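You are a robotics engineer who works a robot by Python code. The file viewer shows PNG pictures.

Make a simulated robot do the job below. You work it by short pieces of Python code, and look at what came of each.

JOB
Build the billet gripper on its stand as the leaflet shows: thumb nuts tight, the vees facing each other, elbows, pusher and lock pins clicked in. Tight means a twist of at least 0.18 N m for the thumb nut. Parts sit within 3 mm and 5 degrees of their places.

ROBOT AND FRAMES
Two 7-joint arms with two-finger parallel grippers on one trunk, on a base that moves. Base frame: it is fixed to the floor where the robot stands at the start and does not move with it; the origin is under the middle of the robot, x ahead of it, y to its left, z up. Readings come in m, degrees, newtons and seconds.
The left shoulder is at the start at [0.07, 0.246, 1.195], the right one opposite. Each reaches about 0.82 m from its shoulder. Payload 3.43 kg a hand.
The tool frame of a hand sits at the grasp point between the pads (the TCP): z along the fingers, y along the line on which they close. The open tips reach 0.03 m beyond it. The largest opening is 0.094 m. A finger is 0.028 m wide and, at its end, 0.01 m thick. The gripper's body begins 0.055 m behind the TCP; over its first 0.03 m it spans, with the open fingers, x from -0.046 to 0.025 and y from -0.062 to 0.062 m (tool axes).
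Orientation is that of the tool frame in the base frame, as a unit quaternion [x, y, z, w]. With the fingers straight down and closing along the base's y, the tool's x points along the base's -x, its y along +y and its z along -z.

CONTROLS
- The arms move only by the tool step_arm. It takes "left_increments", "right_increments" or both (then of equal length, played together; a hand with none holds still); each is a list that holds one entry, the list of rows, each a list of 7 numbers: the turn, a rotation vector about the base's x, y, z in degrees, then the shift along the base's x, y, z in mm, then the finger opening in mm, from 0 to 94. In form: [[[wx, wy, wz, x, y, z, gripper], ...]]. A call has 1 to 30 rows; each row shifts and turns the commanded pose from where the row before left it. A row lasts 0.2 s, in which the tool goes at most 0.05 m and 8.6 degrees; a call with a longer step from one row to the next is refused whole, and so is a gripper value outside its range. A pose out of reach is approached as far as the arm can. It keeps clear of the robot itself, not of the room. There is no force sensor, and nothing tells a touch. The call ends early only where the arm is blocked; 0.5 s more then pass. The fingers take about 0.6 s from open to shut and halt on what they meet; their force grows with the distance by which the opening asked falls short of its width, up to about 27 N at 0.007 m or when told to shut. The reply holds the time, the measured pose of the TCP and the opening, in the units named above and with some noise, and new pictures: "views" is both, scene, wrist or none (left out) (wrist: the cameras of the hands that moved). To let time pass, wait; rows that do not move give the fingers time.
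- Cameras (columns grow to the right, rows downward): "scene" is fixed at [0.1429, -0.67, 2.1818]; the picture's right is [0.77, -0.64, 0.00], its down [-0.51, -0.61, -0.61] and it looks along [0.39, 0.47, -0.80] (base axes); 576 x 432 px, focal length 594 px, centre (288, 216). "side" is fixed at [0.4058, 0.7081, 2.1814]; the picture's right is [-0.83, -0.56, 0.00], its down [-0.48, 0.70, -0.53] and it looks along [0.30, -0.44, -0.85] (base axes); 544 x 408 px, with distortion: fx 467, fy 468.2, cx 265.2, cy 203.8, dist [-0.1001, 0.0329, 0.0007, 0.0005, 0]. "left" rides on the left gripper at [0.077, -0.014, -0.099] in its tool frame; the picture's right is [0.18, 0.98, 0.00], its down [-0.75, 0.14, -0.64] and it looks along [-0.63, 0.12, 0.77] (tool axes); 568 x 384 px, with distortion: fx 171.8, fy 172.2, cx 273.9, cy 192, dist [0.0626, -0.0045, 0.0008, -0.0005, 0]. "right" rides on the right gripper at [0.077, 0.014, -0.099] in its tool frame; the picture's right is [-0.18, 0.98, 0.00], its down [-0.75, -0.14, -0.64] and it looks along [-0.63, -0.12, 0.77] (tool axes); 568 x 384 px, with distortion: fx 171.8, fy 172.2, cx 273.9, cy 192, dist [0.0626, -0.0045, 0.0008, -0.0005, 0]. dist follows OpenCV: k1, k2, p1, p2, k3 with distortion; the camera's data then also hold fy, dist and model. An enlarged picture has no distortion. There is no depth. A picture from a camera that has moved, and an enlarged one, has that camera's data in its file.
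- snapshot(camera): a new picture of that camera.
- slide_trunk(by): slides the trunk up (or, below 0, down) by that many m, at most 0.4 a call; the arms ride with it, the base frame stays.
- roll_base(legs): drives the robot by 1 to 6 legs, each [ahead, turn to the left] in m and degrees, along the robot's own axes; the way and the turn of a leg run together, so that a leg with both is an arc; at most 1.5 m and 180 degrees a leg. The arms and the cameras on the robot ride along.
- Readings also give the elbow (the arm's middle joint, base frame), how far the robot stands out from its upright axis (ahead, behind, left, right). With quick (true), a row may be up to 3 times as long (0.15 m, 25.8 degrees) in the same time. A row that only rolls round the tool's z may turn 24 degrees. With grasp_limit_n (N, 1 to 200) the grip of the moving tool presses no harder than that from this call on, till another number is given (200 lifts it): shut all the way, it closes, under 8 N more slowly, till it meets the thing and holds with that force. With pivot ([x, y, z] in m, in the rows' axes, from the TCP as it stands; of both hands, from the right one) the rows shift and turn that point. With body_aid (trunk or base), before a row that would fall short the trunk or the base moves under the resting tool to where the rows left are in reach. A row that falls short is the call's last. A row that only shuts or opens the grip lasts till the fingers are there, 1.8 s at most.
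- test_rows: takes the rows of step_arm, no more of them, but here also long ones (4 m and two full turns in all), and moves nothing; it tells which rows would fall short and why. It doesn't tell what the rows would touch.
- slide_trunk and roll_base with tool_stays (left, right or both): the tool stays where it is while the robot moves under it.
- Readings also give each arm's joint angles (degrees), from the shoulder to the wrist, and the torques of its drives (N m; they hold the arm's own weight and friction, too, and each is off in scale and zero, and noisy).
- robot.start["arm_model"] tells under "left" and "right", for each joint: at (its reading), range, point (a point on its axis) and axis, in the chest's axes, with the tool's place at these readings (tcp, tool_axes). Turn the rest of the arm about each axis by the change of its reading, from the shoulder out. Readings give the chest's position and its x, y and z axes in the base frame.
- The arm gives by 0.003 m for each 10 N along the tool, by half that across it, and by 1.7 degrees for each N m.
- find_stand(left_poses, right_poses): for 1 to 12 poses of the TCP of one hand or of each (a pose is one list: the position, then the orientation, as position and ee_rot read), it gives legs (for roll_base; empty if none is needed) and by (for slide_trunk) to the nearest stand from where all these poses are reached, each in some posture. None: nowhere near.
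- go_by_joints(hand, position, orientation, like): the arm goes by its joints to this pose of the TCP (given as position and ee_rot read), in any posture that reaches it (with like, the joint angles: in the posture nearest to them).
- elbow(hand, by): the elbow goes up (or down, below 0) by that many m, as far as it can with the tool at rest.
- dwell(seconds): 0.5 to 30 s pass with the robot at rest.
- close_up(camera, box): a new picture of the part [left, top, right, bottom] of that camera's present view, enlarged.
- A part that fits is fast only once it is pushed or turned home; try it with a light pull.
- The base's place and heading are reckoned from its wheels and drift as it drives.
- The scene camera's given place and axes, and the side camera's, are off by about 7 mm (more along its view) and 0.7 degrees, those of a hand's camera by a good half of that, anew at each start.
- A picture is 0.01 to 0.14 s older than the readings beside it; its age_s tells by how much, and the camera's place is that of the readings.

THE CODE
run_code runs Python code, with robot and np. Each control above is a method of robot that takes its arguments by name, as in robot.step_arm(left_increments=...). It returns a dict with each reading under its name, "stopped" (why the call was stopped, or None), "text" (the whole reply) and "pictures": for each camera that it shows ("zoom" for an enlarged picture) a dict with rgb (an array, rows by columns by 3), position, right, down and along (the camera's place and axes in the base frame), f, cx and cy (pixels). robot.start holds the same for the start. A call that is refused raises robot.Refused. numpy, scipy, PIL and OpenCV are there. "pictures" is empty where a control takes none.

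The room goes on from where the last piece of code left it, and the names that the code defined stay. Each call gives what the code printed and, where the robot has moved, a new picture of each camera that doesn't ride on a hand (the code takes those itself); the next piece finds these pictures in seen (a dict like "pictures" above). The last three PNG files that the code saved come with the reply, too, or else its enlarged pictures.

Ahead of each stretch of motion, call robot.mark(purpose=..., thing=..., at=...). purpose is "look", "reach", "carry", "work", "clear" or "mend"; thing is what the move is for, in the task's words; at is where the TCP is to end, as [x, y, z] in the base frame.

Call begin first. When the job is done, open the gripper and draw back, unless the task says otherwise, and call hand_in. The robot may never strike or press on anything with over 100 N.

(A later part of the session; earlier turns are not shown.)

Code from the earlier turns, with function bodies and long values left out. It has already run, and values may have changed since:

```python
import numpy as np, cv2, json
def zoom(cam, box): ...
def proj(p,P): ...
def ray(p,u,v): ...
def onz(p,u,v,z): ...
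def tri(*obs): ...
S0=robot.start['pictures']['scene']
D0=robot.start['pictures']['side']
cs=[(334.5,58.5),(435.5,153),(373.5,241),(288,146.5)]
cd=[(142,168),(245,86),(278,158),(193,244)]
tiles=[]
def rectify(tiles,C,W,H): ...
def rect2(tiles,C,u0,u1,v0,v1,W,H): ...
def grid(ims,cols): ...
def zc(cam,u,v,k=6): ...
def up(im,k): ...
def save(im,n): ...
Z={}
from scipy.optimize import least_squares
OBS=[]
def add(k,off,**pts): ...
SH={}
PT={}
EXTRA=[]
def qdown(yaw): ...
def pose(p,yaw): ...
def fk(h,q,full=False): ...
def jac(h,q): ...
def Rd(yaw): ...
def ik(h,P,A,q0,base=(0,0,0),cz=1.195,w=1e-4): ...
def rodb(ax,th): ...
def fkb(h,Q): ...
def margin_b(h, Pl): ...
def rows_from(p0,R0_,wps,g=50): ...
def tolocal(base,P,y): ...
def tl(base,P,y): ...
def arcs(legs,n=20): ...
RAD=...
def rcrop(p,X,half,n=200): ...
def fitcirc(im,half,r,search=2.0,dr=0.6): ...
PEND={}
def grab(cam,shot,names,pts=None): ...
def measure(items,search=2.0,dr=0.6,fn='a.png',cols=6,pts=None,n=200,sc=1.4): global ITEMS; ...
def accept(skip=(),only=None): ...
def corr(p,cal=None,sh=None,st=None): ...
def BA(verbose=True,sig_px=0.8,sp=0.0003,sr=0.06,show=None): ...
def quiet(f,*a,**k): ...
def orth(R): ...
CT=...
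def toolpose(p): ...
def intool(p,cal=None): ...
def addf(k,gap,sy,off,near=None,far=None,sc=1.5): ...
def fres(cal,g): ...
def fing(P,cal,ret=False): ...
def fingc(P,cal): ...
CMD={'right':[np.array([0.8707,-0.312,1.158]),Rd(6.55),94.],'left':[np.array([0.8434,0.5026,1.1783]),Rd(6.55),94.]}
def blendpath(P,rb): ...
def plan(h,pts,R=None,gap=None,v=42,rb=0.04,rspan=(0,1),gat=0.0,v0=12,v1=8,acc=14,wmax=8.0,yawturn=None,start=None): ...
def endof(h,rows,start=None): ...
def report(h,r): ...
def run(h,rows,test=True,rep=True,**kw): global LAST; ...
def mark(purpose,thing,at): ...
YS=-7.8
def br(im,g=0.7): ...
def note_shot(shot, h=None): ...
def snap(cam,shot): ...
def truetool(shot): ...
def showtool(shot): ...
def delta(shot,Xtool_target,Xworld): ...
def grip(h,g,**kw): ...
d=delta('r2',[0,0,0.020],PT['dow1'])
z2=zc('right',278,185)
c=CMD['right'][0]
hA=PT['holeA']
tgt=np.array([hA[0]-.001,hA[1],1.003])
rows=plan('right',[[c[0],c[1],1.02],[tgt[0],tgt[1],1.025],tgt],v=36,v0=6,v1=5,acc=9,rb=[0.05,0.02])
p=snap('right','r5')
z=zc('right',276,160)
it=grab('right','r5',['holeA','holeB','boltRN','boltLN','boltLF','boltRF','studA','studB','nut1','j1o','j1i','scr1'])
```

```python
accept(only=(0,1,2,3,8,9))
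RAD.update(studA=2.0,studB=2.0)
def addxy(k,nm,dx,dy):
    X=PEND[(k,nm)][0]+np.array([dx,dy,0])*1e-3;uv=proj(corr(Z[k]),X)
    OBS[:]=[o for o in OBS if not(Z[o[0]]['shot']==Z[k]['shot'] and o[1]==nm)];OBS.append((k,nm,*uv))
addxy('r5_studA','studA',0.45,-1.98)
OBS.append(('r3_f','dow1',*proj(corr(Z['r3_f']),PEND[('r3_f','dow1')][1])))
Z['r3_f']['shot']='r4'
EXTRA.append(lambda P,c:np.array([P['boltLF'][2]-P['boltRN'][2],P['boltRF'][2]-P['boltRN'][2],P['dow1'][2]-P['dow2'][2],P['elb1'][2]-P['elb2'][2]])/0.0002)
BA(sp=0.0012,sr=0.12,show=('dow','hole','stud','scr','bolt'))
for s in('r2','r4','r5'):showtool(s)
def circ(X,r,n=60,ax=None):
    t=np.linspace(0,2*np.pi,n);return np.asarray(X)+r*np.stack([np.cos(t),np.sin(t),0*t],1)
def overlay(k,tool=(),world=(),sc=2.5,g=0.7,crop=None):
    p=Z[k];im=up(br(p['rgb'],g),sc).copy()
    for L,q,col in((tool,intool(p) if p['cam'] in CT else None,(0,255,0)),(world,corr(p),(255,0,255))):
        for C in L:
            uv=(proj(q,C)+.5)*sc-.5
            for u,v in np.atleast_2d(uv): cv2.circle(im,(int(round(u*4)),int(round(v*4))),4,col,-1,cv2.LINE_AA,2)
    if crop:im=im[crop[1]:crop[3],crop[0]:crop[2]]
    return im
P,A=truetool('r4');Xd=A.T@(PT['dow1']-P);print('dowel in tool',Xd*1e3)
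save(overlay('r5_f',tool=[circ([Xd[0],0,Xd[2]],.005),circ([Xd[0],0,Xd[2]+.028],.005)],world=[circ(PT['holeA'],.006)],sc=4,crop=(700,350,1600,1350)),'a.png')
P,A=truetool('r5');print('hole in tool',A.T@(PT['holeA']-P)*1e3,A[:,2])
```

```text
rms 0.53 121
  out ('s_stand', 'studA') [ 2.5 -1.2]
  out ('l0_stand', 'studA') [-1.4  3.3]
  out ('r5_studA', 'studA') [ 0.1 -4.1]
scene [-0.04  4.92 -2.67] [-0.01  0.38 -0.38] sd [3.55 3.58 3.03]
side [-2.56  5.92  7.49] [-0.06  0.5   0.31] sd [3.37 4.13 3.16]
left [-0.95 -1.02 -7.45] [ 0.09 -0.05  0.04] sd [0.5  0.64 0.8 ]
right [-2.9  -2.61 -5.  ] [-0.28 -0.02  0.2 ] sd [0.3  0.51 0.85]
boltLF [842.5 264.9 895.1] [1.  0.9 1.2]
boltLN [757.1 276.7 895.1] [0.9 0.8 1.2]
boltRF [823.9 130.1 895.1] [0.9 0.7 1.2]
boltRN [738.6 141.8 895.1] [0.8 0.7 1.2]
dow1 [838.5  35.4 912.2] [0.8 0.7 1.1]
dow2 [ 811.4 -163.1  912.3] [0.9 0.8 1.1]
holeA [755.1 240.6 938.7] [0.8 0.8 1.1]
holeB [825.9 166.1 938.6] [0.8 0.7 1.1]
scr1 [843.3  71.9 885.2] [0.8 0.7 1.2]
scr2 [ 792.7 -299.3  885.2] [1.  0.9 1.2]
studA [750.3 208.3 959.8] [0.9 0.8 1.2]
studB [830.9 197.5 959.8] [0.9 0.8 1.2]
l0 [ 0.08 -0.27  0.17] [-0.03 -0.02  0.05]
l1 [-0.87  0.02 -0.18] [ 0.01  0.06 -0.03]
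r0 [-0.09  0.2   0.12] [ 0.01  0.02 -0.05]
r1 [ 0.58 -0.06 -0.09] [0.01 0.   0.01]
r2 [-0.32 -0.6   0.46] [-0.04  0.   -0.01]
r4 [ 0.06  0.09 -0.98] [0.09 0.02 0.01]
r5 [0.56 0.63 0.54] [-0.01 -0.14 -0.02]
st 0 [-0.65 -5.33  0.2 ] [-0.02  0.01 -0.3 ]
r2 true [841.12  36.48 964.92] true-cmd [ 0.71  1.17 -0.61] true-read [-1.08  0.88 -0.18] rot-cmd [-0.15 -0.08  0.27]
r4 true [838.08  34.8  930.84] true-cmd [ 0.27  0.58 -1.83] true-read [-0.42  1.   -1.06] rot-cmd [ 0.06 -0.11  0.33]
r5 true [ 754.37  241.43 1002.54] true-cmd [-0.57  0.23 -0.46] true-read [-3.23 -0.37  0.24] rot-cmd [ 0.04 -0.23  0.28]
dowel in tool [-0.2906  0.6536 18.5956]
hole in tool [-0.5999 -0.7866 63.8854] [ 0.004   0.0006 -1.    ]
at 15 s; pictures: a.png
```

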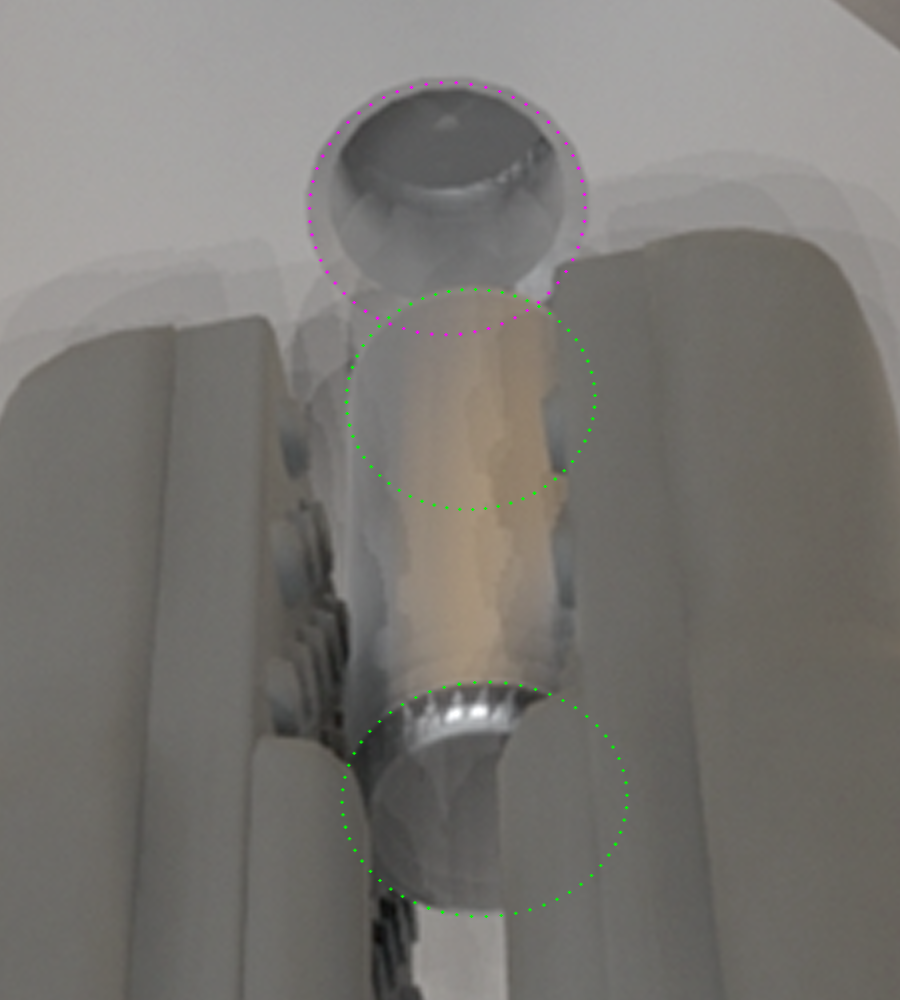

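```python
OBS[:]=[o for o in OBS if not(o[1] in('studA','studB') and Z[o[0]]['shot'] in('s','d','l0'))]
d=delta('r5',[Xd[0],0,0.0476],PT['holeA']-[0,0,0.015]);print(d)
c=CMD['right'][0]
rows=plan('right',[c+[d[0],d[1],-0.010],c+d],v=6,v0=5,v1=3,acc=2,rb=0.004)
mark('carry','dowel pin',c+d)
run('right',rows)
p=snap('right','r6');z=zc('right',276,160);z['cam']='right';z['shot']='r6';Z['r6_f']=z
it=grab('right','r6',['holeB','boltRN','boltLN','studA','j1i','scr1'])
measure(it,search=3,dr=0,cols=6)
save(overlay('r6_f',tool=[circ([Xd[0],0,Xd[2]],.005)],sc=2.5),'b.png')
```

```text
[ 0.0003 -0.0008 -0.0313]
t=17.0 right cmd [755.2 240.4 971.7] meas-cmd [1.1 0.1 3.3] rot [-0.13 -0.22  0.35] gap 8.6 stopped None
   q [148.9, -13.6, 37.5, 113.2, -5.5, -40.9, 76.6] tau [9.3, 5.27, 1.78, -5.39, 0.17, 0.35, 0.04] chest z 1.1952
0 r6_holeB holeB 0.98 0.49 r 6.0 s 0.49
1 r6_boltRN boltRN 1.6 0.34 r 6.7 s 0.85
2 r6_boltLN boltLN 1.38 -0.1 r 6.7 s 0.78
3 r6_studA studA 2.73 -0.33 r 2.0 s 0.42
4 r6_j1i j1i 1.26 -1.53 r 4.0 s 0.8
5 r6_scr1 scr1 1.37 0.38 r 4.6 s 0.79
at 17 s; pictures: scene, side, a.png, b.png
```

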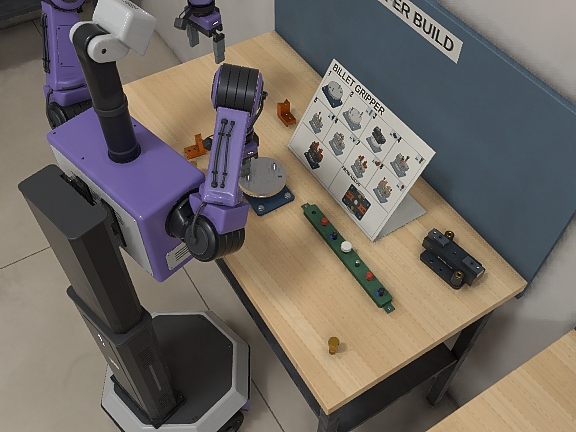

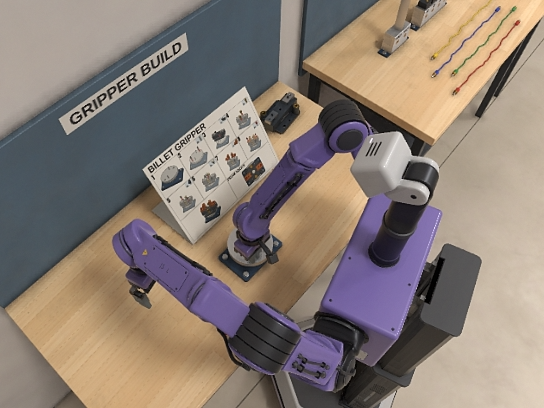

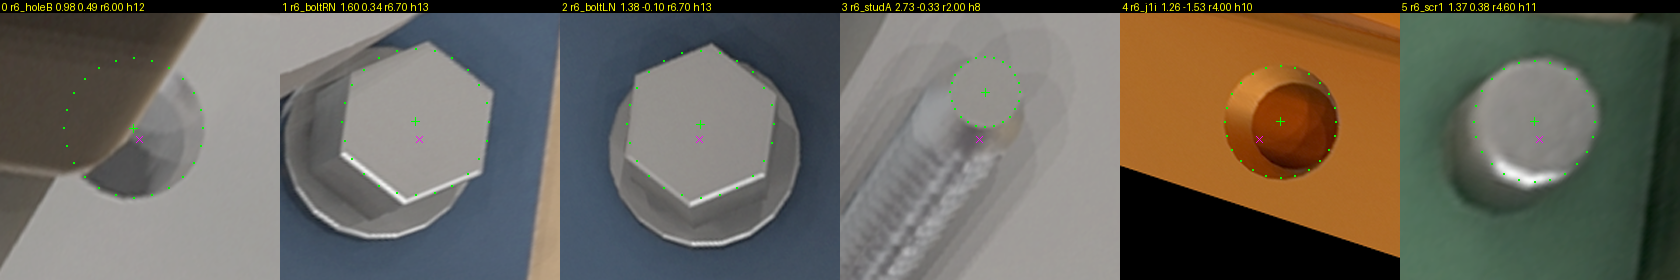

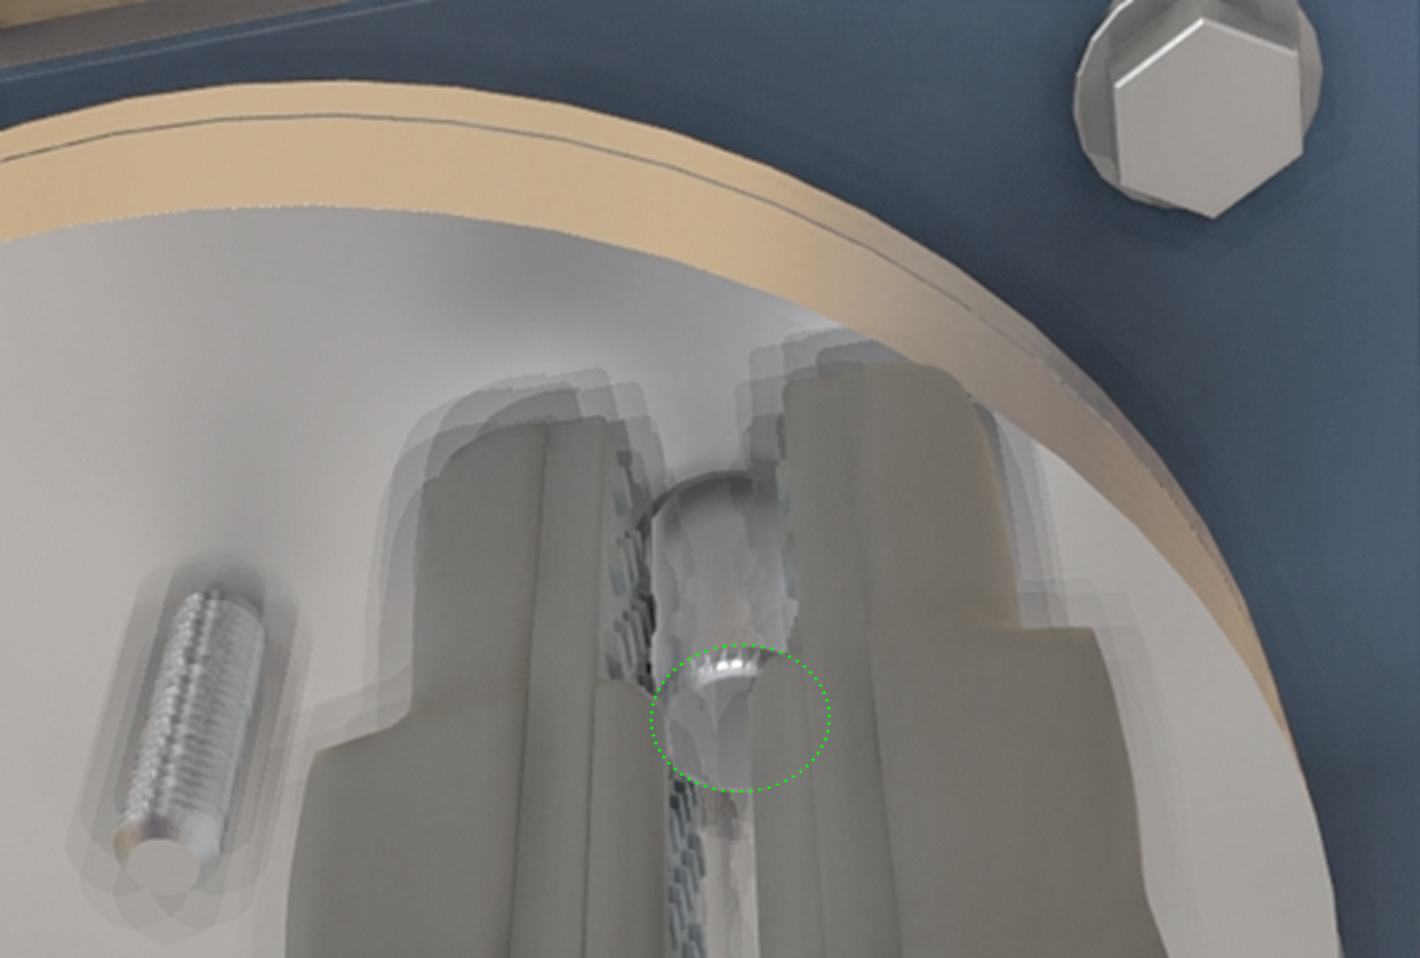

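```python
accept(only=(1,2,3,4,5))
BA(False,sp=0.0012,sr=0.12);showtool('r6');print(PT['studA'],PT['holeA'])
P,A=truetool('r6');print('hole in tool',A.T@(PT['holeA']-P)*1e3)
LC2=[tri((corr(S0),*a_),(corr(D0),*b_))[0] for a_,b_ in zip(cs,cd)]
ex=(LC2[1]-LC2[0]);ey=(LC2[3]-LC2[0]);print(np.linalg.norm(ex),np.linalg.norm(ey),ex@ey)
for t in tiles:t['cam']='scene';t['shot']='s'
tl_=[dict(corr(t),rgb=t['rgb']) for t in tiles]
ex/=np.linalg.norm(ex);ey-=ex*(ex@ey);ey/=np.linalg.norm(ey)
def leaf(x0,x1,y0,y1,k=12):
    C=[LC2[0]+ex*a/1e3+ey*b/1e3 for a,b in((x0,y0),(x1,y0),(x1,y1),(x0,y1))]
    return rectify(tl_,C,int((x1-x0)*k),int((y1-y0)*k))
save(grid([leaf(225,305,55,125,10),leaf(325,405,55,125,10),leaf(10,90,40,110,10),leaf(115,195,50,120,10)],2),'a.png')
```

```text
rms 0.3 122
scene [-1.2   6.38 -2.14] [ 0.03  0.43 -0.37] sd [3.53 3.63 2.97]
side [-3.42  3.58  6.94] [-0.15  0.52  0.32] sd [3.34 4.18 3.07]
left [-0.84 -1.19 -7.21] [ 0.05 -0.08  0.04] sd [0.5  0.63 0.78]
right [-2.89 -2.3  -4.72] [-0.14 -0.02  0.21] sd [0.3  0.49 0.82]
r6 true [755.08 241.07 974.03] true-cmd [-0.13  0.68  2.31] true-read [-1.22  0.57 -0.97] rot-cmd [-0.14 -0.33  0.32]
[0.7518 0.2079 0.9598] [0.7556 0.2405 0.9382]
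hole in tool [-0.3955 -0.4008 35.7955]
0.41962048389423817 0.3033466554437971 0.0012123484909300523
at 17 s; pictures: a.png
```

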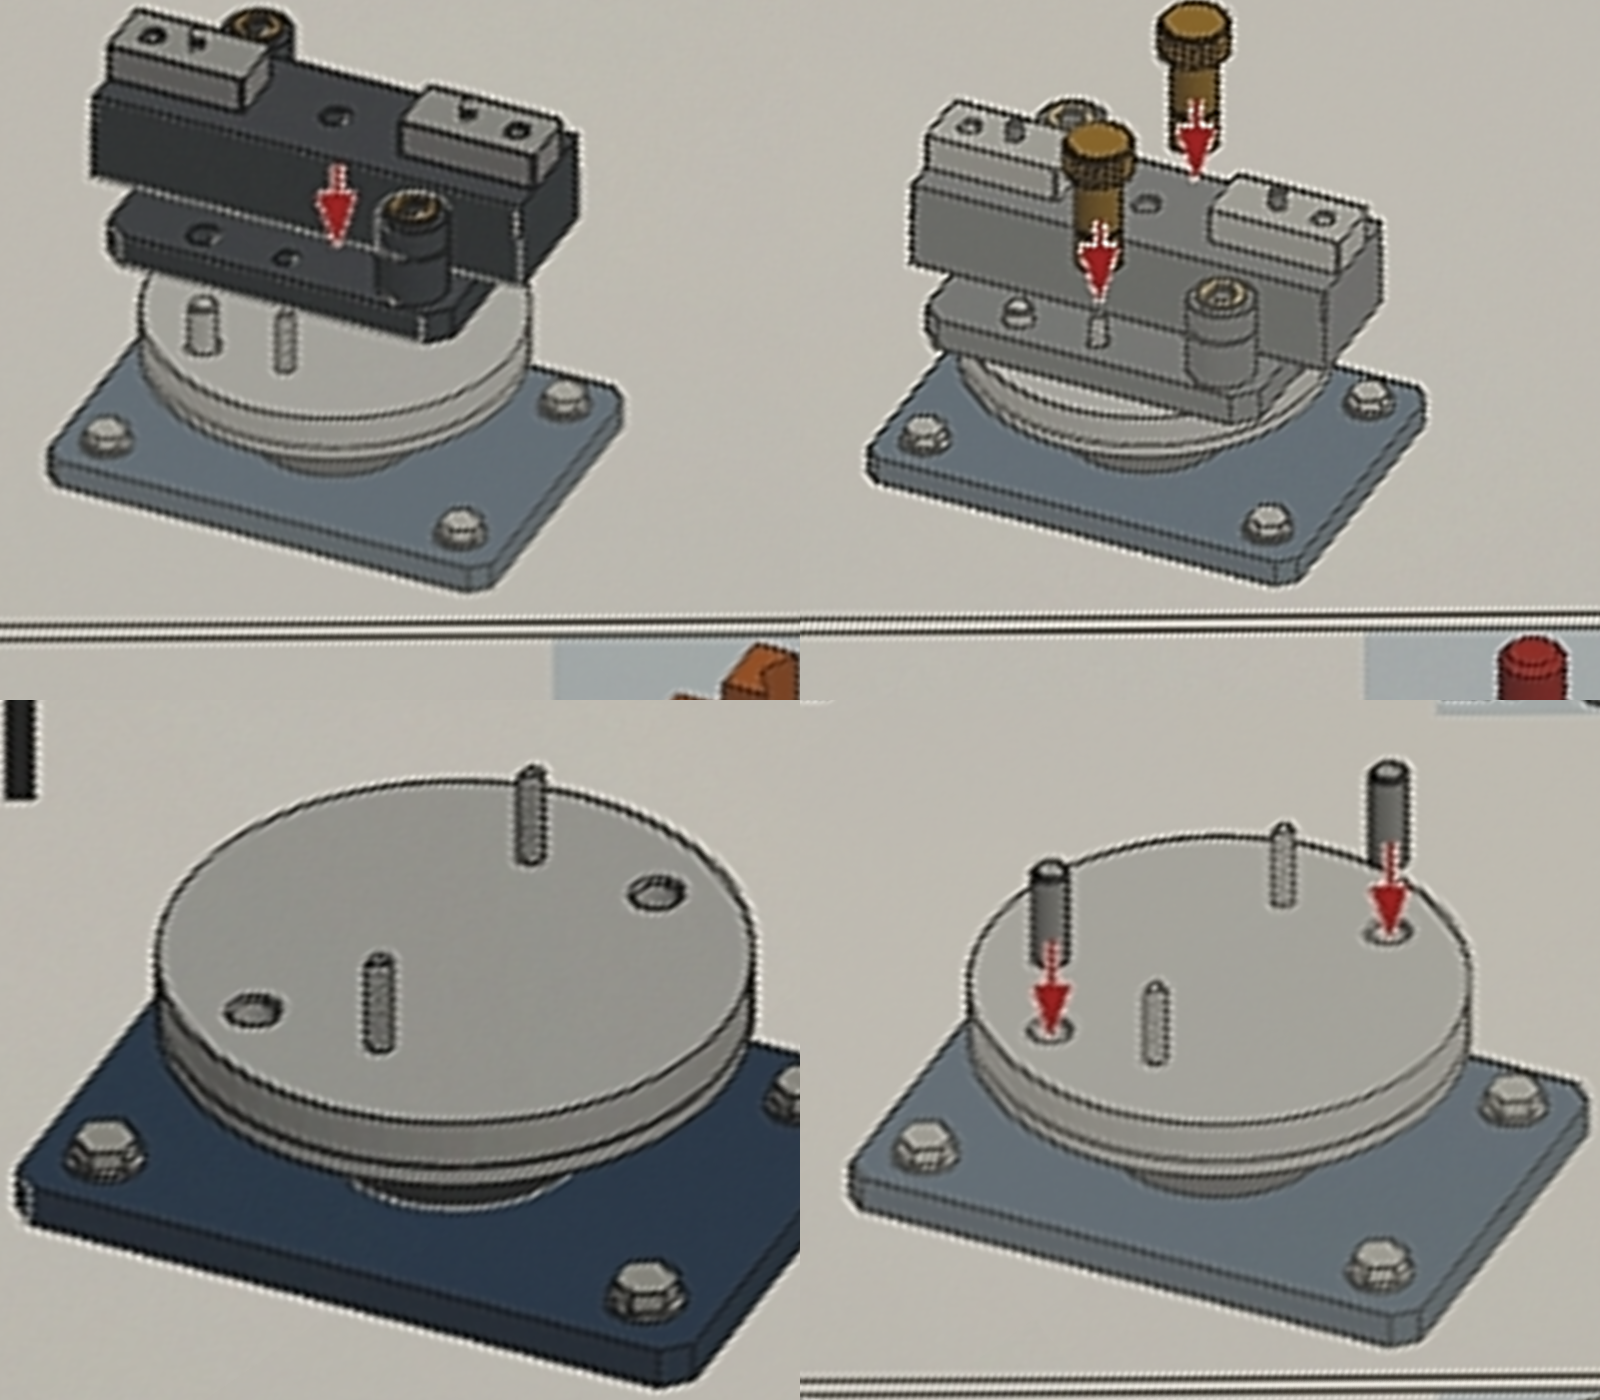

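```python
def quick(h,shot,names,search=3,fn='a.png',fz=(276,160),cols=6):
    p=snap(h,shot);z=zc(h,*fz);z['cam']=h;z['shot']=shot;Z[shot+'_f']=z
    it=grab(h,shot,names);measure(it,search=search,dr=0,cols=cols,fn=fn)
def pnp(shot,sp=0.0015,sr=0.12,rep=True):
    obs=[o for o in OBS if Z[o[0]]['shot']==shot and o[1] in PT]
    def f(s):
        r=[]
        for k,n,u,v in obs:
            q=corr(Z[k],sh=s);x=np.array([(u-q['cx'])/q['f'],(v-q['cy'])/q['f']]);dz=(PT[n]-q['position'])@q['along']
            r+=list((proj(q,PT[n])-[u,v])/np.sqrt(.64+(0.00012*q['f']/dz)**2)/(1+.5*x@x))
        return np.array(r+list(s/np.array([sp]*3+[np.radians(sr)]*3)))
    s=least_squares(f,np.zeros(6),x_scale=1e-3,loss='soft_l1',f_scale=2);SH[shot]=s.x
    sd=np.sqrt(np.diag(np.linalg.inv(s.jac.T@s.jac)))
    if rep:print('res',np.round(f(s.x)[:-6],1),'sd',np.round(sd[:3]*1e3,2));showtool(shot)
def tin(shot,X): P,A=truetool(shot);return A.T@(np.asarray(X)-P)*1e3
c=CMD['right'][0]
mark('work','dowel pin',c+[0,0,-.005])
run('right',[[0,0,0,0,0,-2.,0],[0,0,0,0,0,-2.,0],[0,0,0,0,0,-1.,0],[0,0,0,0,0,0,0]])
quick('right','r7',['boltRN','boltLN','studA','j1i','scr1'])
accept();pnp('r7');print(tin('r7',PT['holeA']))
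save(overlay('r7_f',tool=[circ([Xd[0],0,Xd[2]],.005)],sc=2.5),'b.png')
```

```text
t=17.8 right cmd [755.2 240.4 966.7] meas-cmd [0.4 0.4 5.1] rot [-0.02 -0.23  0.35] gap 8.7 stopped None
   q [148.8, -13.7, 37.4, 113.3, -5.6, -40.5, 76.4] tau [6.75, 3.34, 1.21, -3.53, 0.14, 0.48, 0.06] chest z 1.195
0 r7_boltRN boltRN 0.0 -0.18 r 6.7 s 0.86
1 r7_boltLN boltLN -0.36 0.28 r 6.7 s 0.77
2 r7_studA studA 0.17 -0.04 r 2.0 s 0.44
3 r7_j1i j1i -0.97 0.21 r 4.0 s 0.69
4 r7_scr1 scr1 0.43 -0.08 r 4.6 s 0.77
res [-0.   0.1 -0.1  0.4 -0.  -0.7  0.4  0.5 -0.1  0. ] sd [0.29 0.28 0.21]
r7 true [755.09 241.1  972.15] true-cmd [-0.12  0.71  5.44] true-read [-0.51  0.3   0.35] rot-cmd [-0.07 -0.38  0.32]
[-0.3746 -0.4753 33.9184]
at 18 s; pictures: scene, side, a.png, b.png
```

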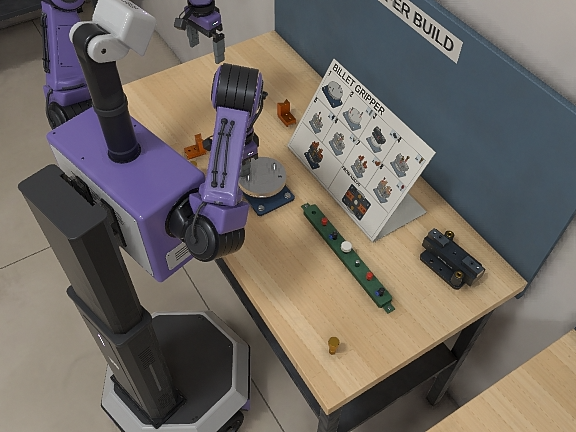

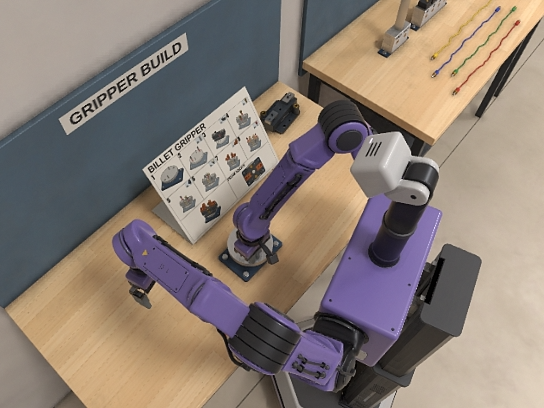

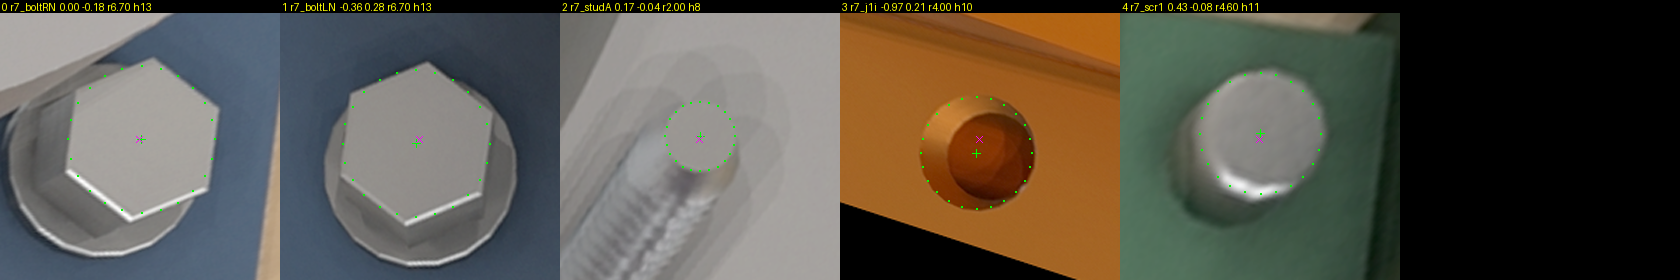

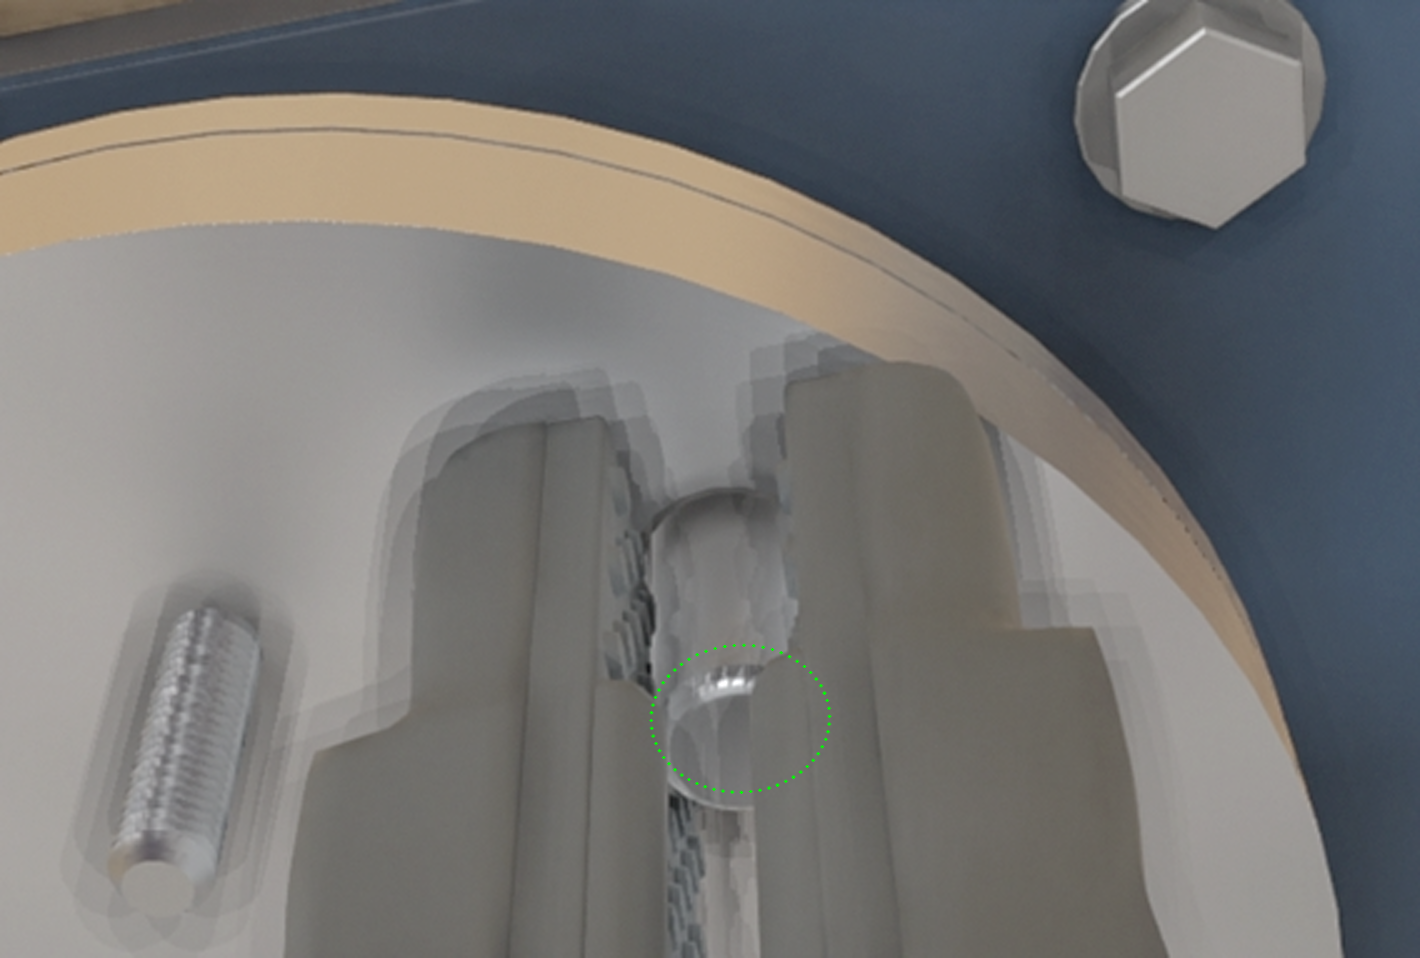

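```python
H=PT['holeA']
ims=[overlay('r5_holeA',world=[circ(H,.006),circ(H-[0,0,d_],.0052,30)],sc=5,crop=(1160,720,1680,1200)) for d_ in(.012,.014,.016)]
H=PT['holeB']
ims+=[overlay('d_stand',world=[circ(H,.006),circ(H-[0,0,d_],.0052,30)],sc=12,crop=(258*12-260,71*12-240,258*12+260,71*12+240)) for d_ in(.012,.014,.016)]
save(grid(ims,3),'a.png')
```

```text
at 18 s; pictures: a.png
```

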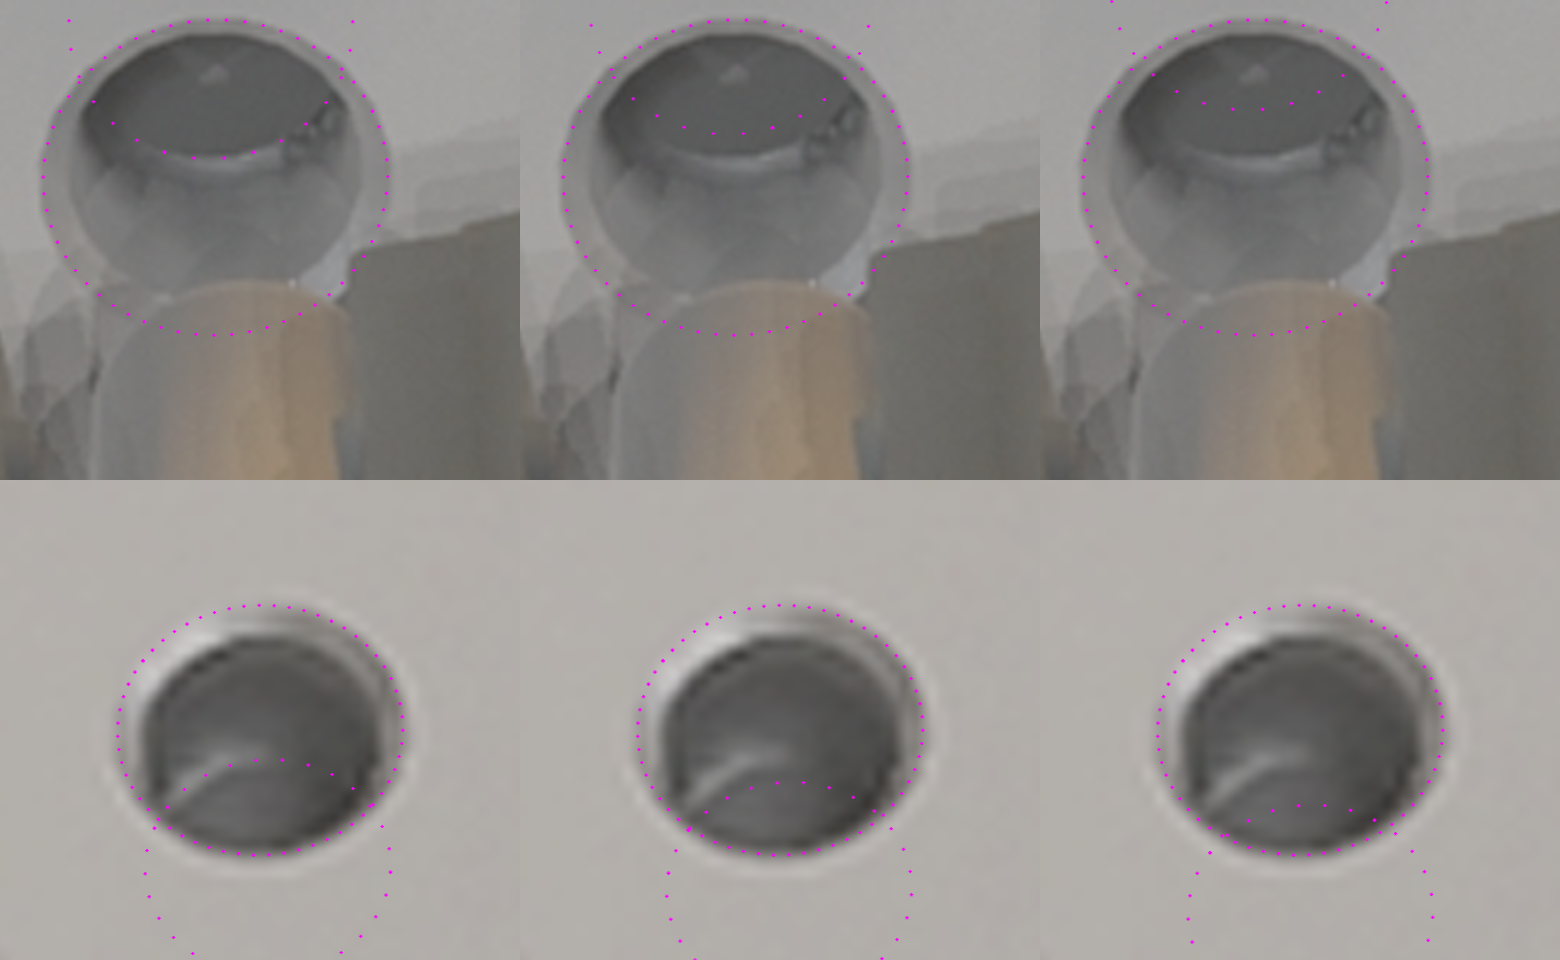

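```python
def Zr(g,z=0): return [0,0,0,0,0,float(z),float(g)]
def seq(h,parts):
    # parts: lists of rows, or callables(start)->rows
    rows=[];st=CMD[h]
    for p in parts:
        r=p(st) if callable(p) else p
        rows+=r;st=endof(h,r,st)
    return rows
c=CMD['right'][0]
mark('clear','dowel pin',c+[0,0,.04])
run('right',[Zr(0,5),Zr(26,0.5)],test=False,rep=False)
c=CMD['right'][0]
tgt=PT['dow2']+[0,0,0.018]-np.array([.0003,.0007,-.001])
mark('reach','second dowel pin',tgt)
rows=plan('right',[[c[0],c[1],1.02],[tgt[0],tgt[1],0.995],tgt],v=42,v0=5,v1=3,acc=9,rb=[0.028,0.035])
run('right',rows)
quick('right','r8',['dow2','push','red2','elb2','elb1','scr2'],fz=(276,175))
save(up(br(Z['r8_f']['rgb']),2),'b.png')
```

```text
t=22.5 right cmd [ 811.2 -163.8  930.8] meas-cmd [ 1.4  1.5 -0.9] rot [0.12 0.11 0.  ] gap 25.6 stopped None
   q [156.2, 35.8, -16.8, 121.5, -38.7, -37.0, 35.2] tau [11.37, -7.97, 3.9, -4.87, -0.02, 0.01, 0.11] chest z 1.1955
0 r8_dow2 dow2 -0.0 0.11 r 5.0 s 1.12
1 r8_push push -0.26 0.21 r 14.1 s 0.75
2 r8_red2 red2 -0.32 0.25 r 7.5 s 0.82
3 r8_elb2 elb2 0.31 -0.34 r 7.0 s 0.9
4 r8_elb1 elb1 -0.0 0.61 r 7.0 s 0.79
5 r8_scr2 scr2 -0.03 0.19 r 4.6 s 0.55
at 23 s; pictures: scene, side, a.png, b.png
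```

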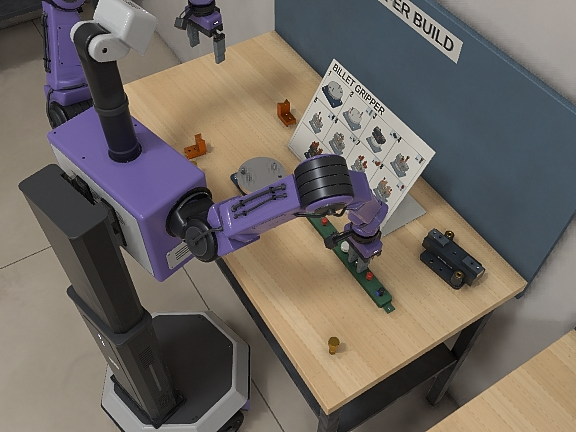

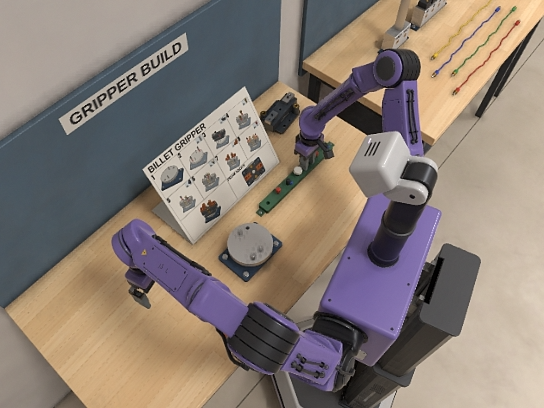

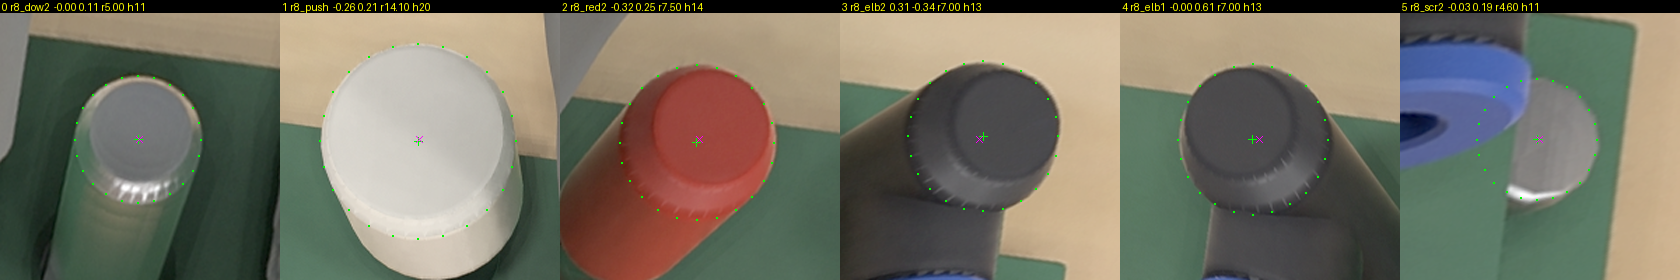

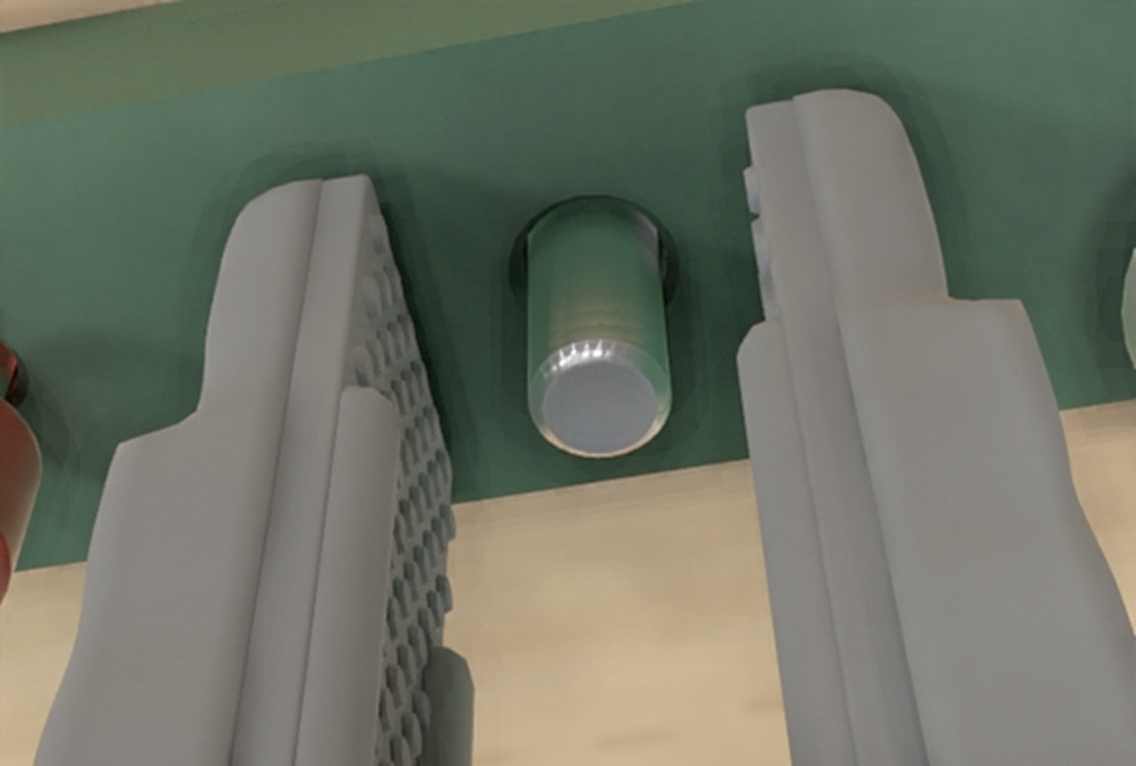

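```python
accept(skip=(5,));BA(False,sp=0.0012,sr=0.12);showtool('r8');Xd=tin('r8',PT['dow2'])*1e-3;print(Xd)
assert abs(Xd[1])<0.0015 and abs(Xd[0])<0.003
grip('right',0)
c=CMD['right'][0];hB=PT['holeB']
tgt=hB+[0,0,Xd[2]+0.029+0.008]-Rd(YS)@[Xd[0],0,0]-np.array([0,.0006,-.0007])
mark('carry','second dowel pin',tgt-[0,0,0.02])
rows=plan('right',[[c[0],c[1],1.005],[tgt[0],tgt[1],1.015],tgt],v=42,v0=6,v1=4,acc=10,rb=[0.04,0.018])
run('right',rows)
quick('right','r9',['holeB','boltRN','boltRF','studA','studB','scr1','red1'])
save(overlay('r9_f',tool=[circ([Xd[0],0,Xd[2]],.005),circ([Xd[0],0,Xd[2]+.028],.005)],sc=2.5),'b.png')
```

```text
rms 0.31 132
scene [-0.97  6.44 -2.09] [ 0.03  0.42 -0.39] sd [3.42 3.6  2.78]
side [-3.19  3.62  6.89] [-0.15  0.52  0.3 ] sd [3.26 4.15 2.94]
left [-0.84 -1.19 -7.11] [ 0.06 -0.08  0.04] sd [0.5  0.62 0.78]
right [-2.88 -2.33 -4.6 ] [-0.14 -0.03  0.22] sd [0.28 0.48 0.81]
r8 true [ 811.32 -163.71  929.76] true-cmd [ 0.17  0.12 -1.  ] true-read [-1.28 -1.41 -0.14] rot-cmd [0.16 0.12 0.04]
[-0.0001  0.0006  0.018 ]
t=23.1 right cmd [ 811.2 -163.8  930.8] meas-cmd [ 1.6  1.6 -0.9] rot [0.12 0.11 0.  ] gap 8.6 stopped None
   q [156.1, 35.8, -16.7, 121.4, -38.7, -37.0, 35.2] tau [11.49, -6.94, 3.7, -4.89, 0.07, -0.09, 0.08] chest z 1.1955
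t=26.4 right cmd [826.  165.6 993.9] meas-cmd [ 3.   1.6 -1. ] rot [0.12 0.11 0.  ] gap 8.6 stopped None
   q [146.9, -1.7, 27.2, 111.4, -8.6, -46.2, 66.7] tau [14.22, 3.89, 2.16, -6.48, -0.03, 0.02, 0.07] chest z 1.1953
0 r9_holeB holeB 1.96 -0.8 r 6.0 s 0.43
1 r9_boltRN boltRN 0.31 -1.14 r 6.7 s 0.59
2 r9_boltRF boltRF 2.17 -1.25 r 6.7 s 0.18
3 r9_studA studA -0.15 1.19 r 2.0 s 0.42
4 r9_studB studB 0.12 -1.13 r 2.0 s 0.31
5 r9_scr1 scr1 1.69 -0.91 r 4.6 s 0.98
6 r9_red1 red1 1.82 -1.96 r 7.5 s 0.67
at 26 s; pictures: scene, side, a.png, b.png
```

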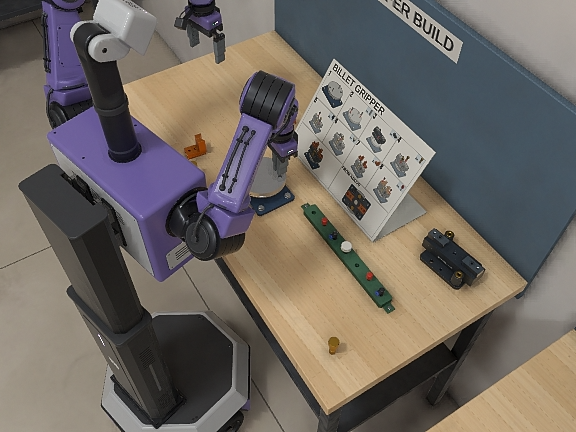

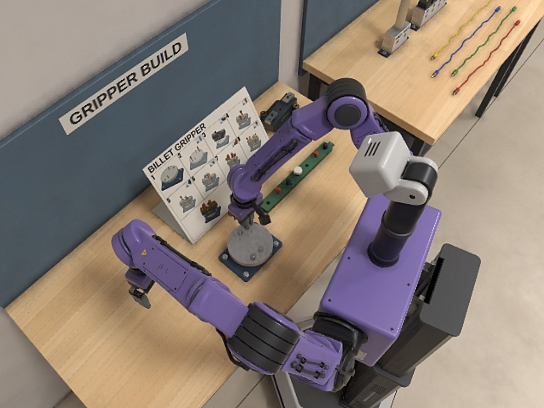

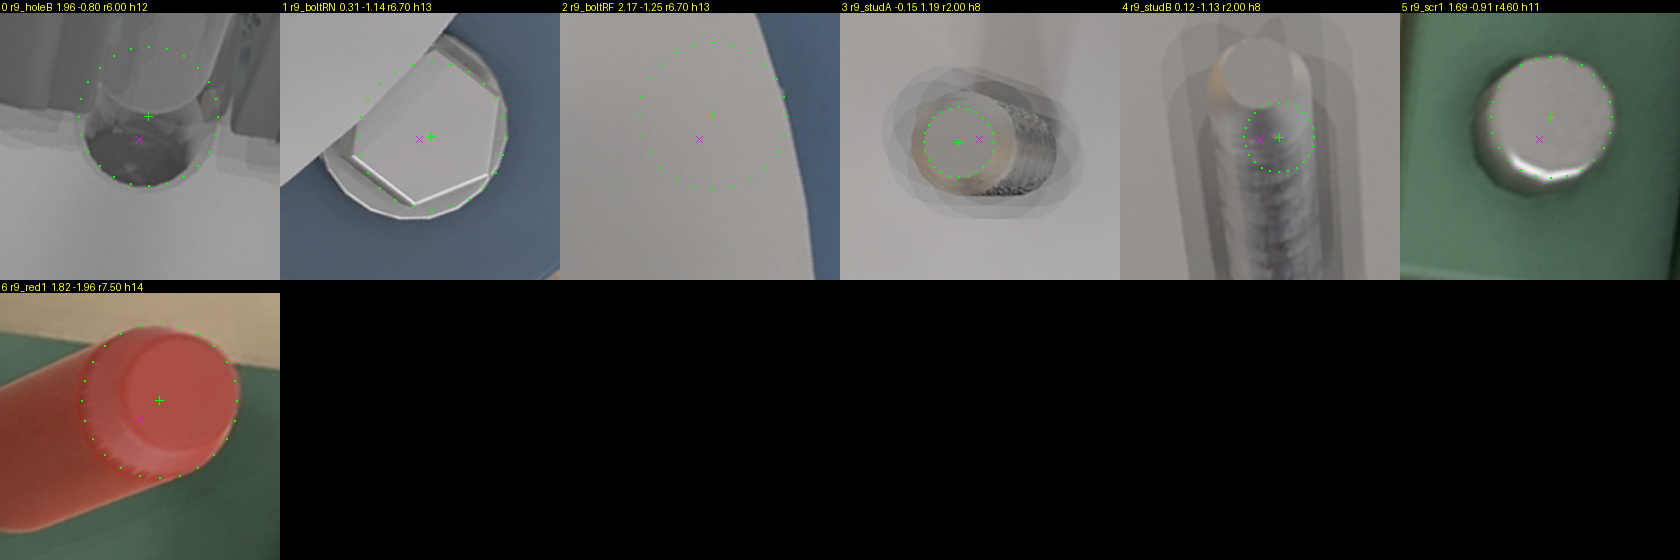

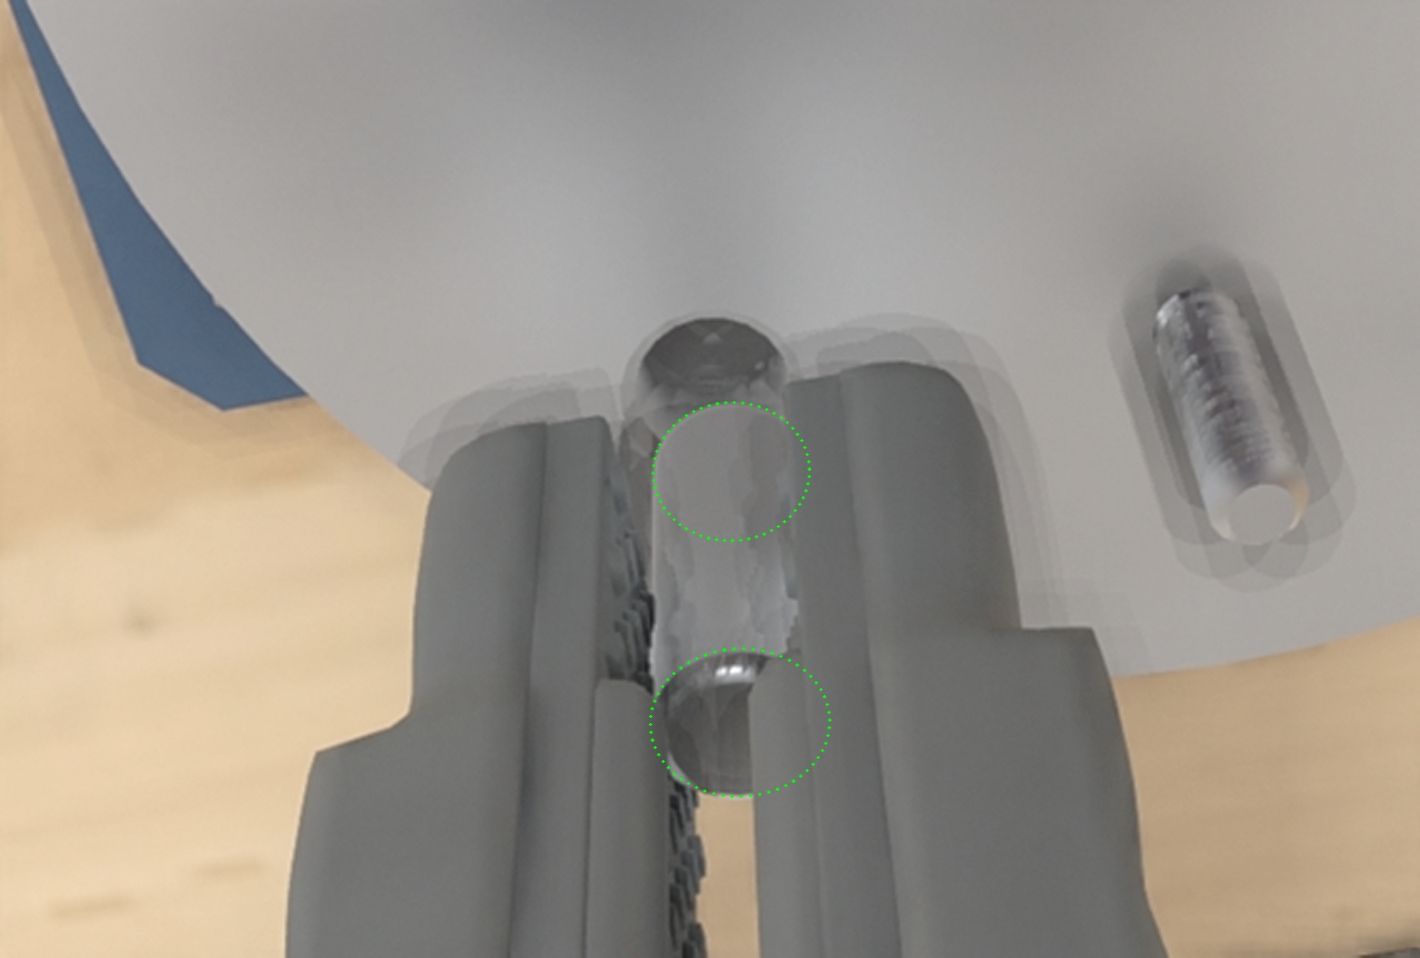

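```python
accept(only=(1,3,5,6));addxy('r9_holeB','holeB',1.4,-0.8);addxy('r9_studB','studB',3.8,0.1)
PT['studB']=2*(PT['holeA']+PT['holeB'])/2-PT['studA'];PT['studB'][2]=PT['studA'][2]
PT['dA']=PT['holeA']+[0,0,.017];RAD['dA']=5
BA(False,sp=0.0012,sr=0.12);showtool('r9')
z=zc('side',250,250);z['cam']='side';z['shot']='d';Z['d_stand2']=z
it=grab('right','r9',['dA'])+[('d_stand2','dA'),('r9_holeB','holeB'),('r9_studB','studB'),('d_stand','studA'),('d_stand','studB'),('s_stand','studA'),('s_stand','studB')]
measure(it,search=1.5,dr=0,cols=4)
print(tin('r9',PT['holeB']),PT['studA'],PT['studB'])
```

```text
rms 0.35 137
scene [-0.84  7.   -2.  ] [ 0.03  0.43 -0.42] sd [3.43 3.58 2.78]
side [-2.66  4.37  7.36] [-0.13  0.48  0.3 ] sd [3.24 4.11 2.91]
left [-0.88 -1.48 -6.21] [ 0.05 -0.07  0.04] sd [0.49 0.62 0.65]
right [-2.75 -2.8  -3.5 ] [-0.19 -0.06  0.22] sd [0.28 0.45 0.6 ]
r9 true [827.62 166.77 992.04] true-cmd [ 1.58  1.14 -1.85] true-read [-1.38 -0.43 -0.86] rot-cmd [ 0.1  -0.08 -0.09]
0 r9_dA dA 1.2 -0.83 r 5.0 s 0.47
1 d_stand2 dA 1.01 0.43 r 5.0 s 0.41
2 r9_holeB holeB 0.54 -0.19 r 6.0 s 0.41
3 r9_studB studB -1.18 -1.11 r 2.0 s 0.26
4 d_stand studA -0.49 0.06 r 2.0 s 0.39
5 d_stand studB 1.25 -1.53 r 2.0 s 0.22
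6 s_stand studA -1.5 0.68 r 2.0 s 0.26
7 s_stand studB 1.3 -0.66 r 2.0 s 0.23
[ 0.8427 -1.084  55.1671] [0.7514 0.2086 0.9599] [0.8299 0.1989 0.9598]
at 26 s; pictures: a.png
```

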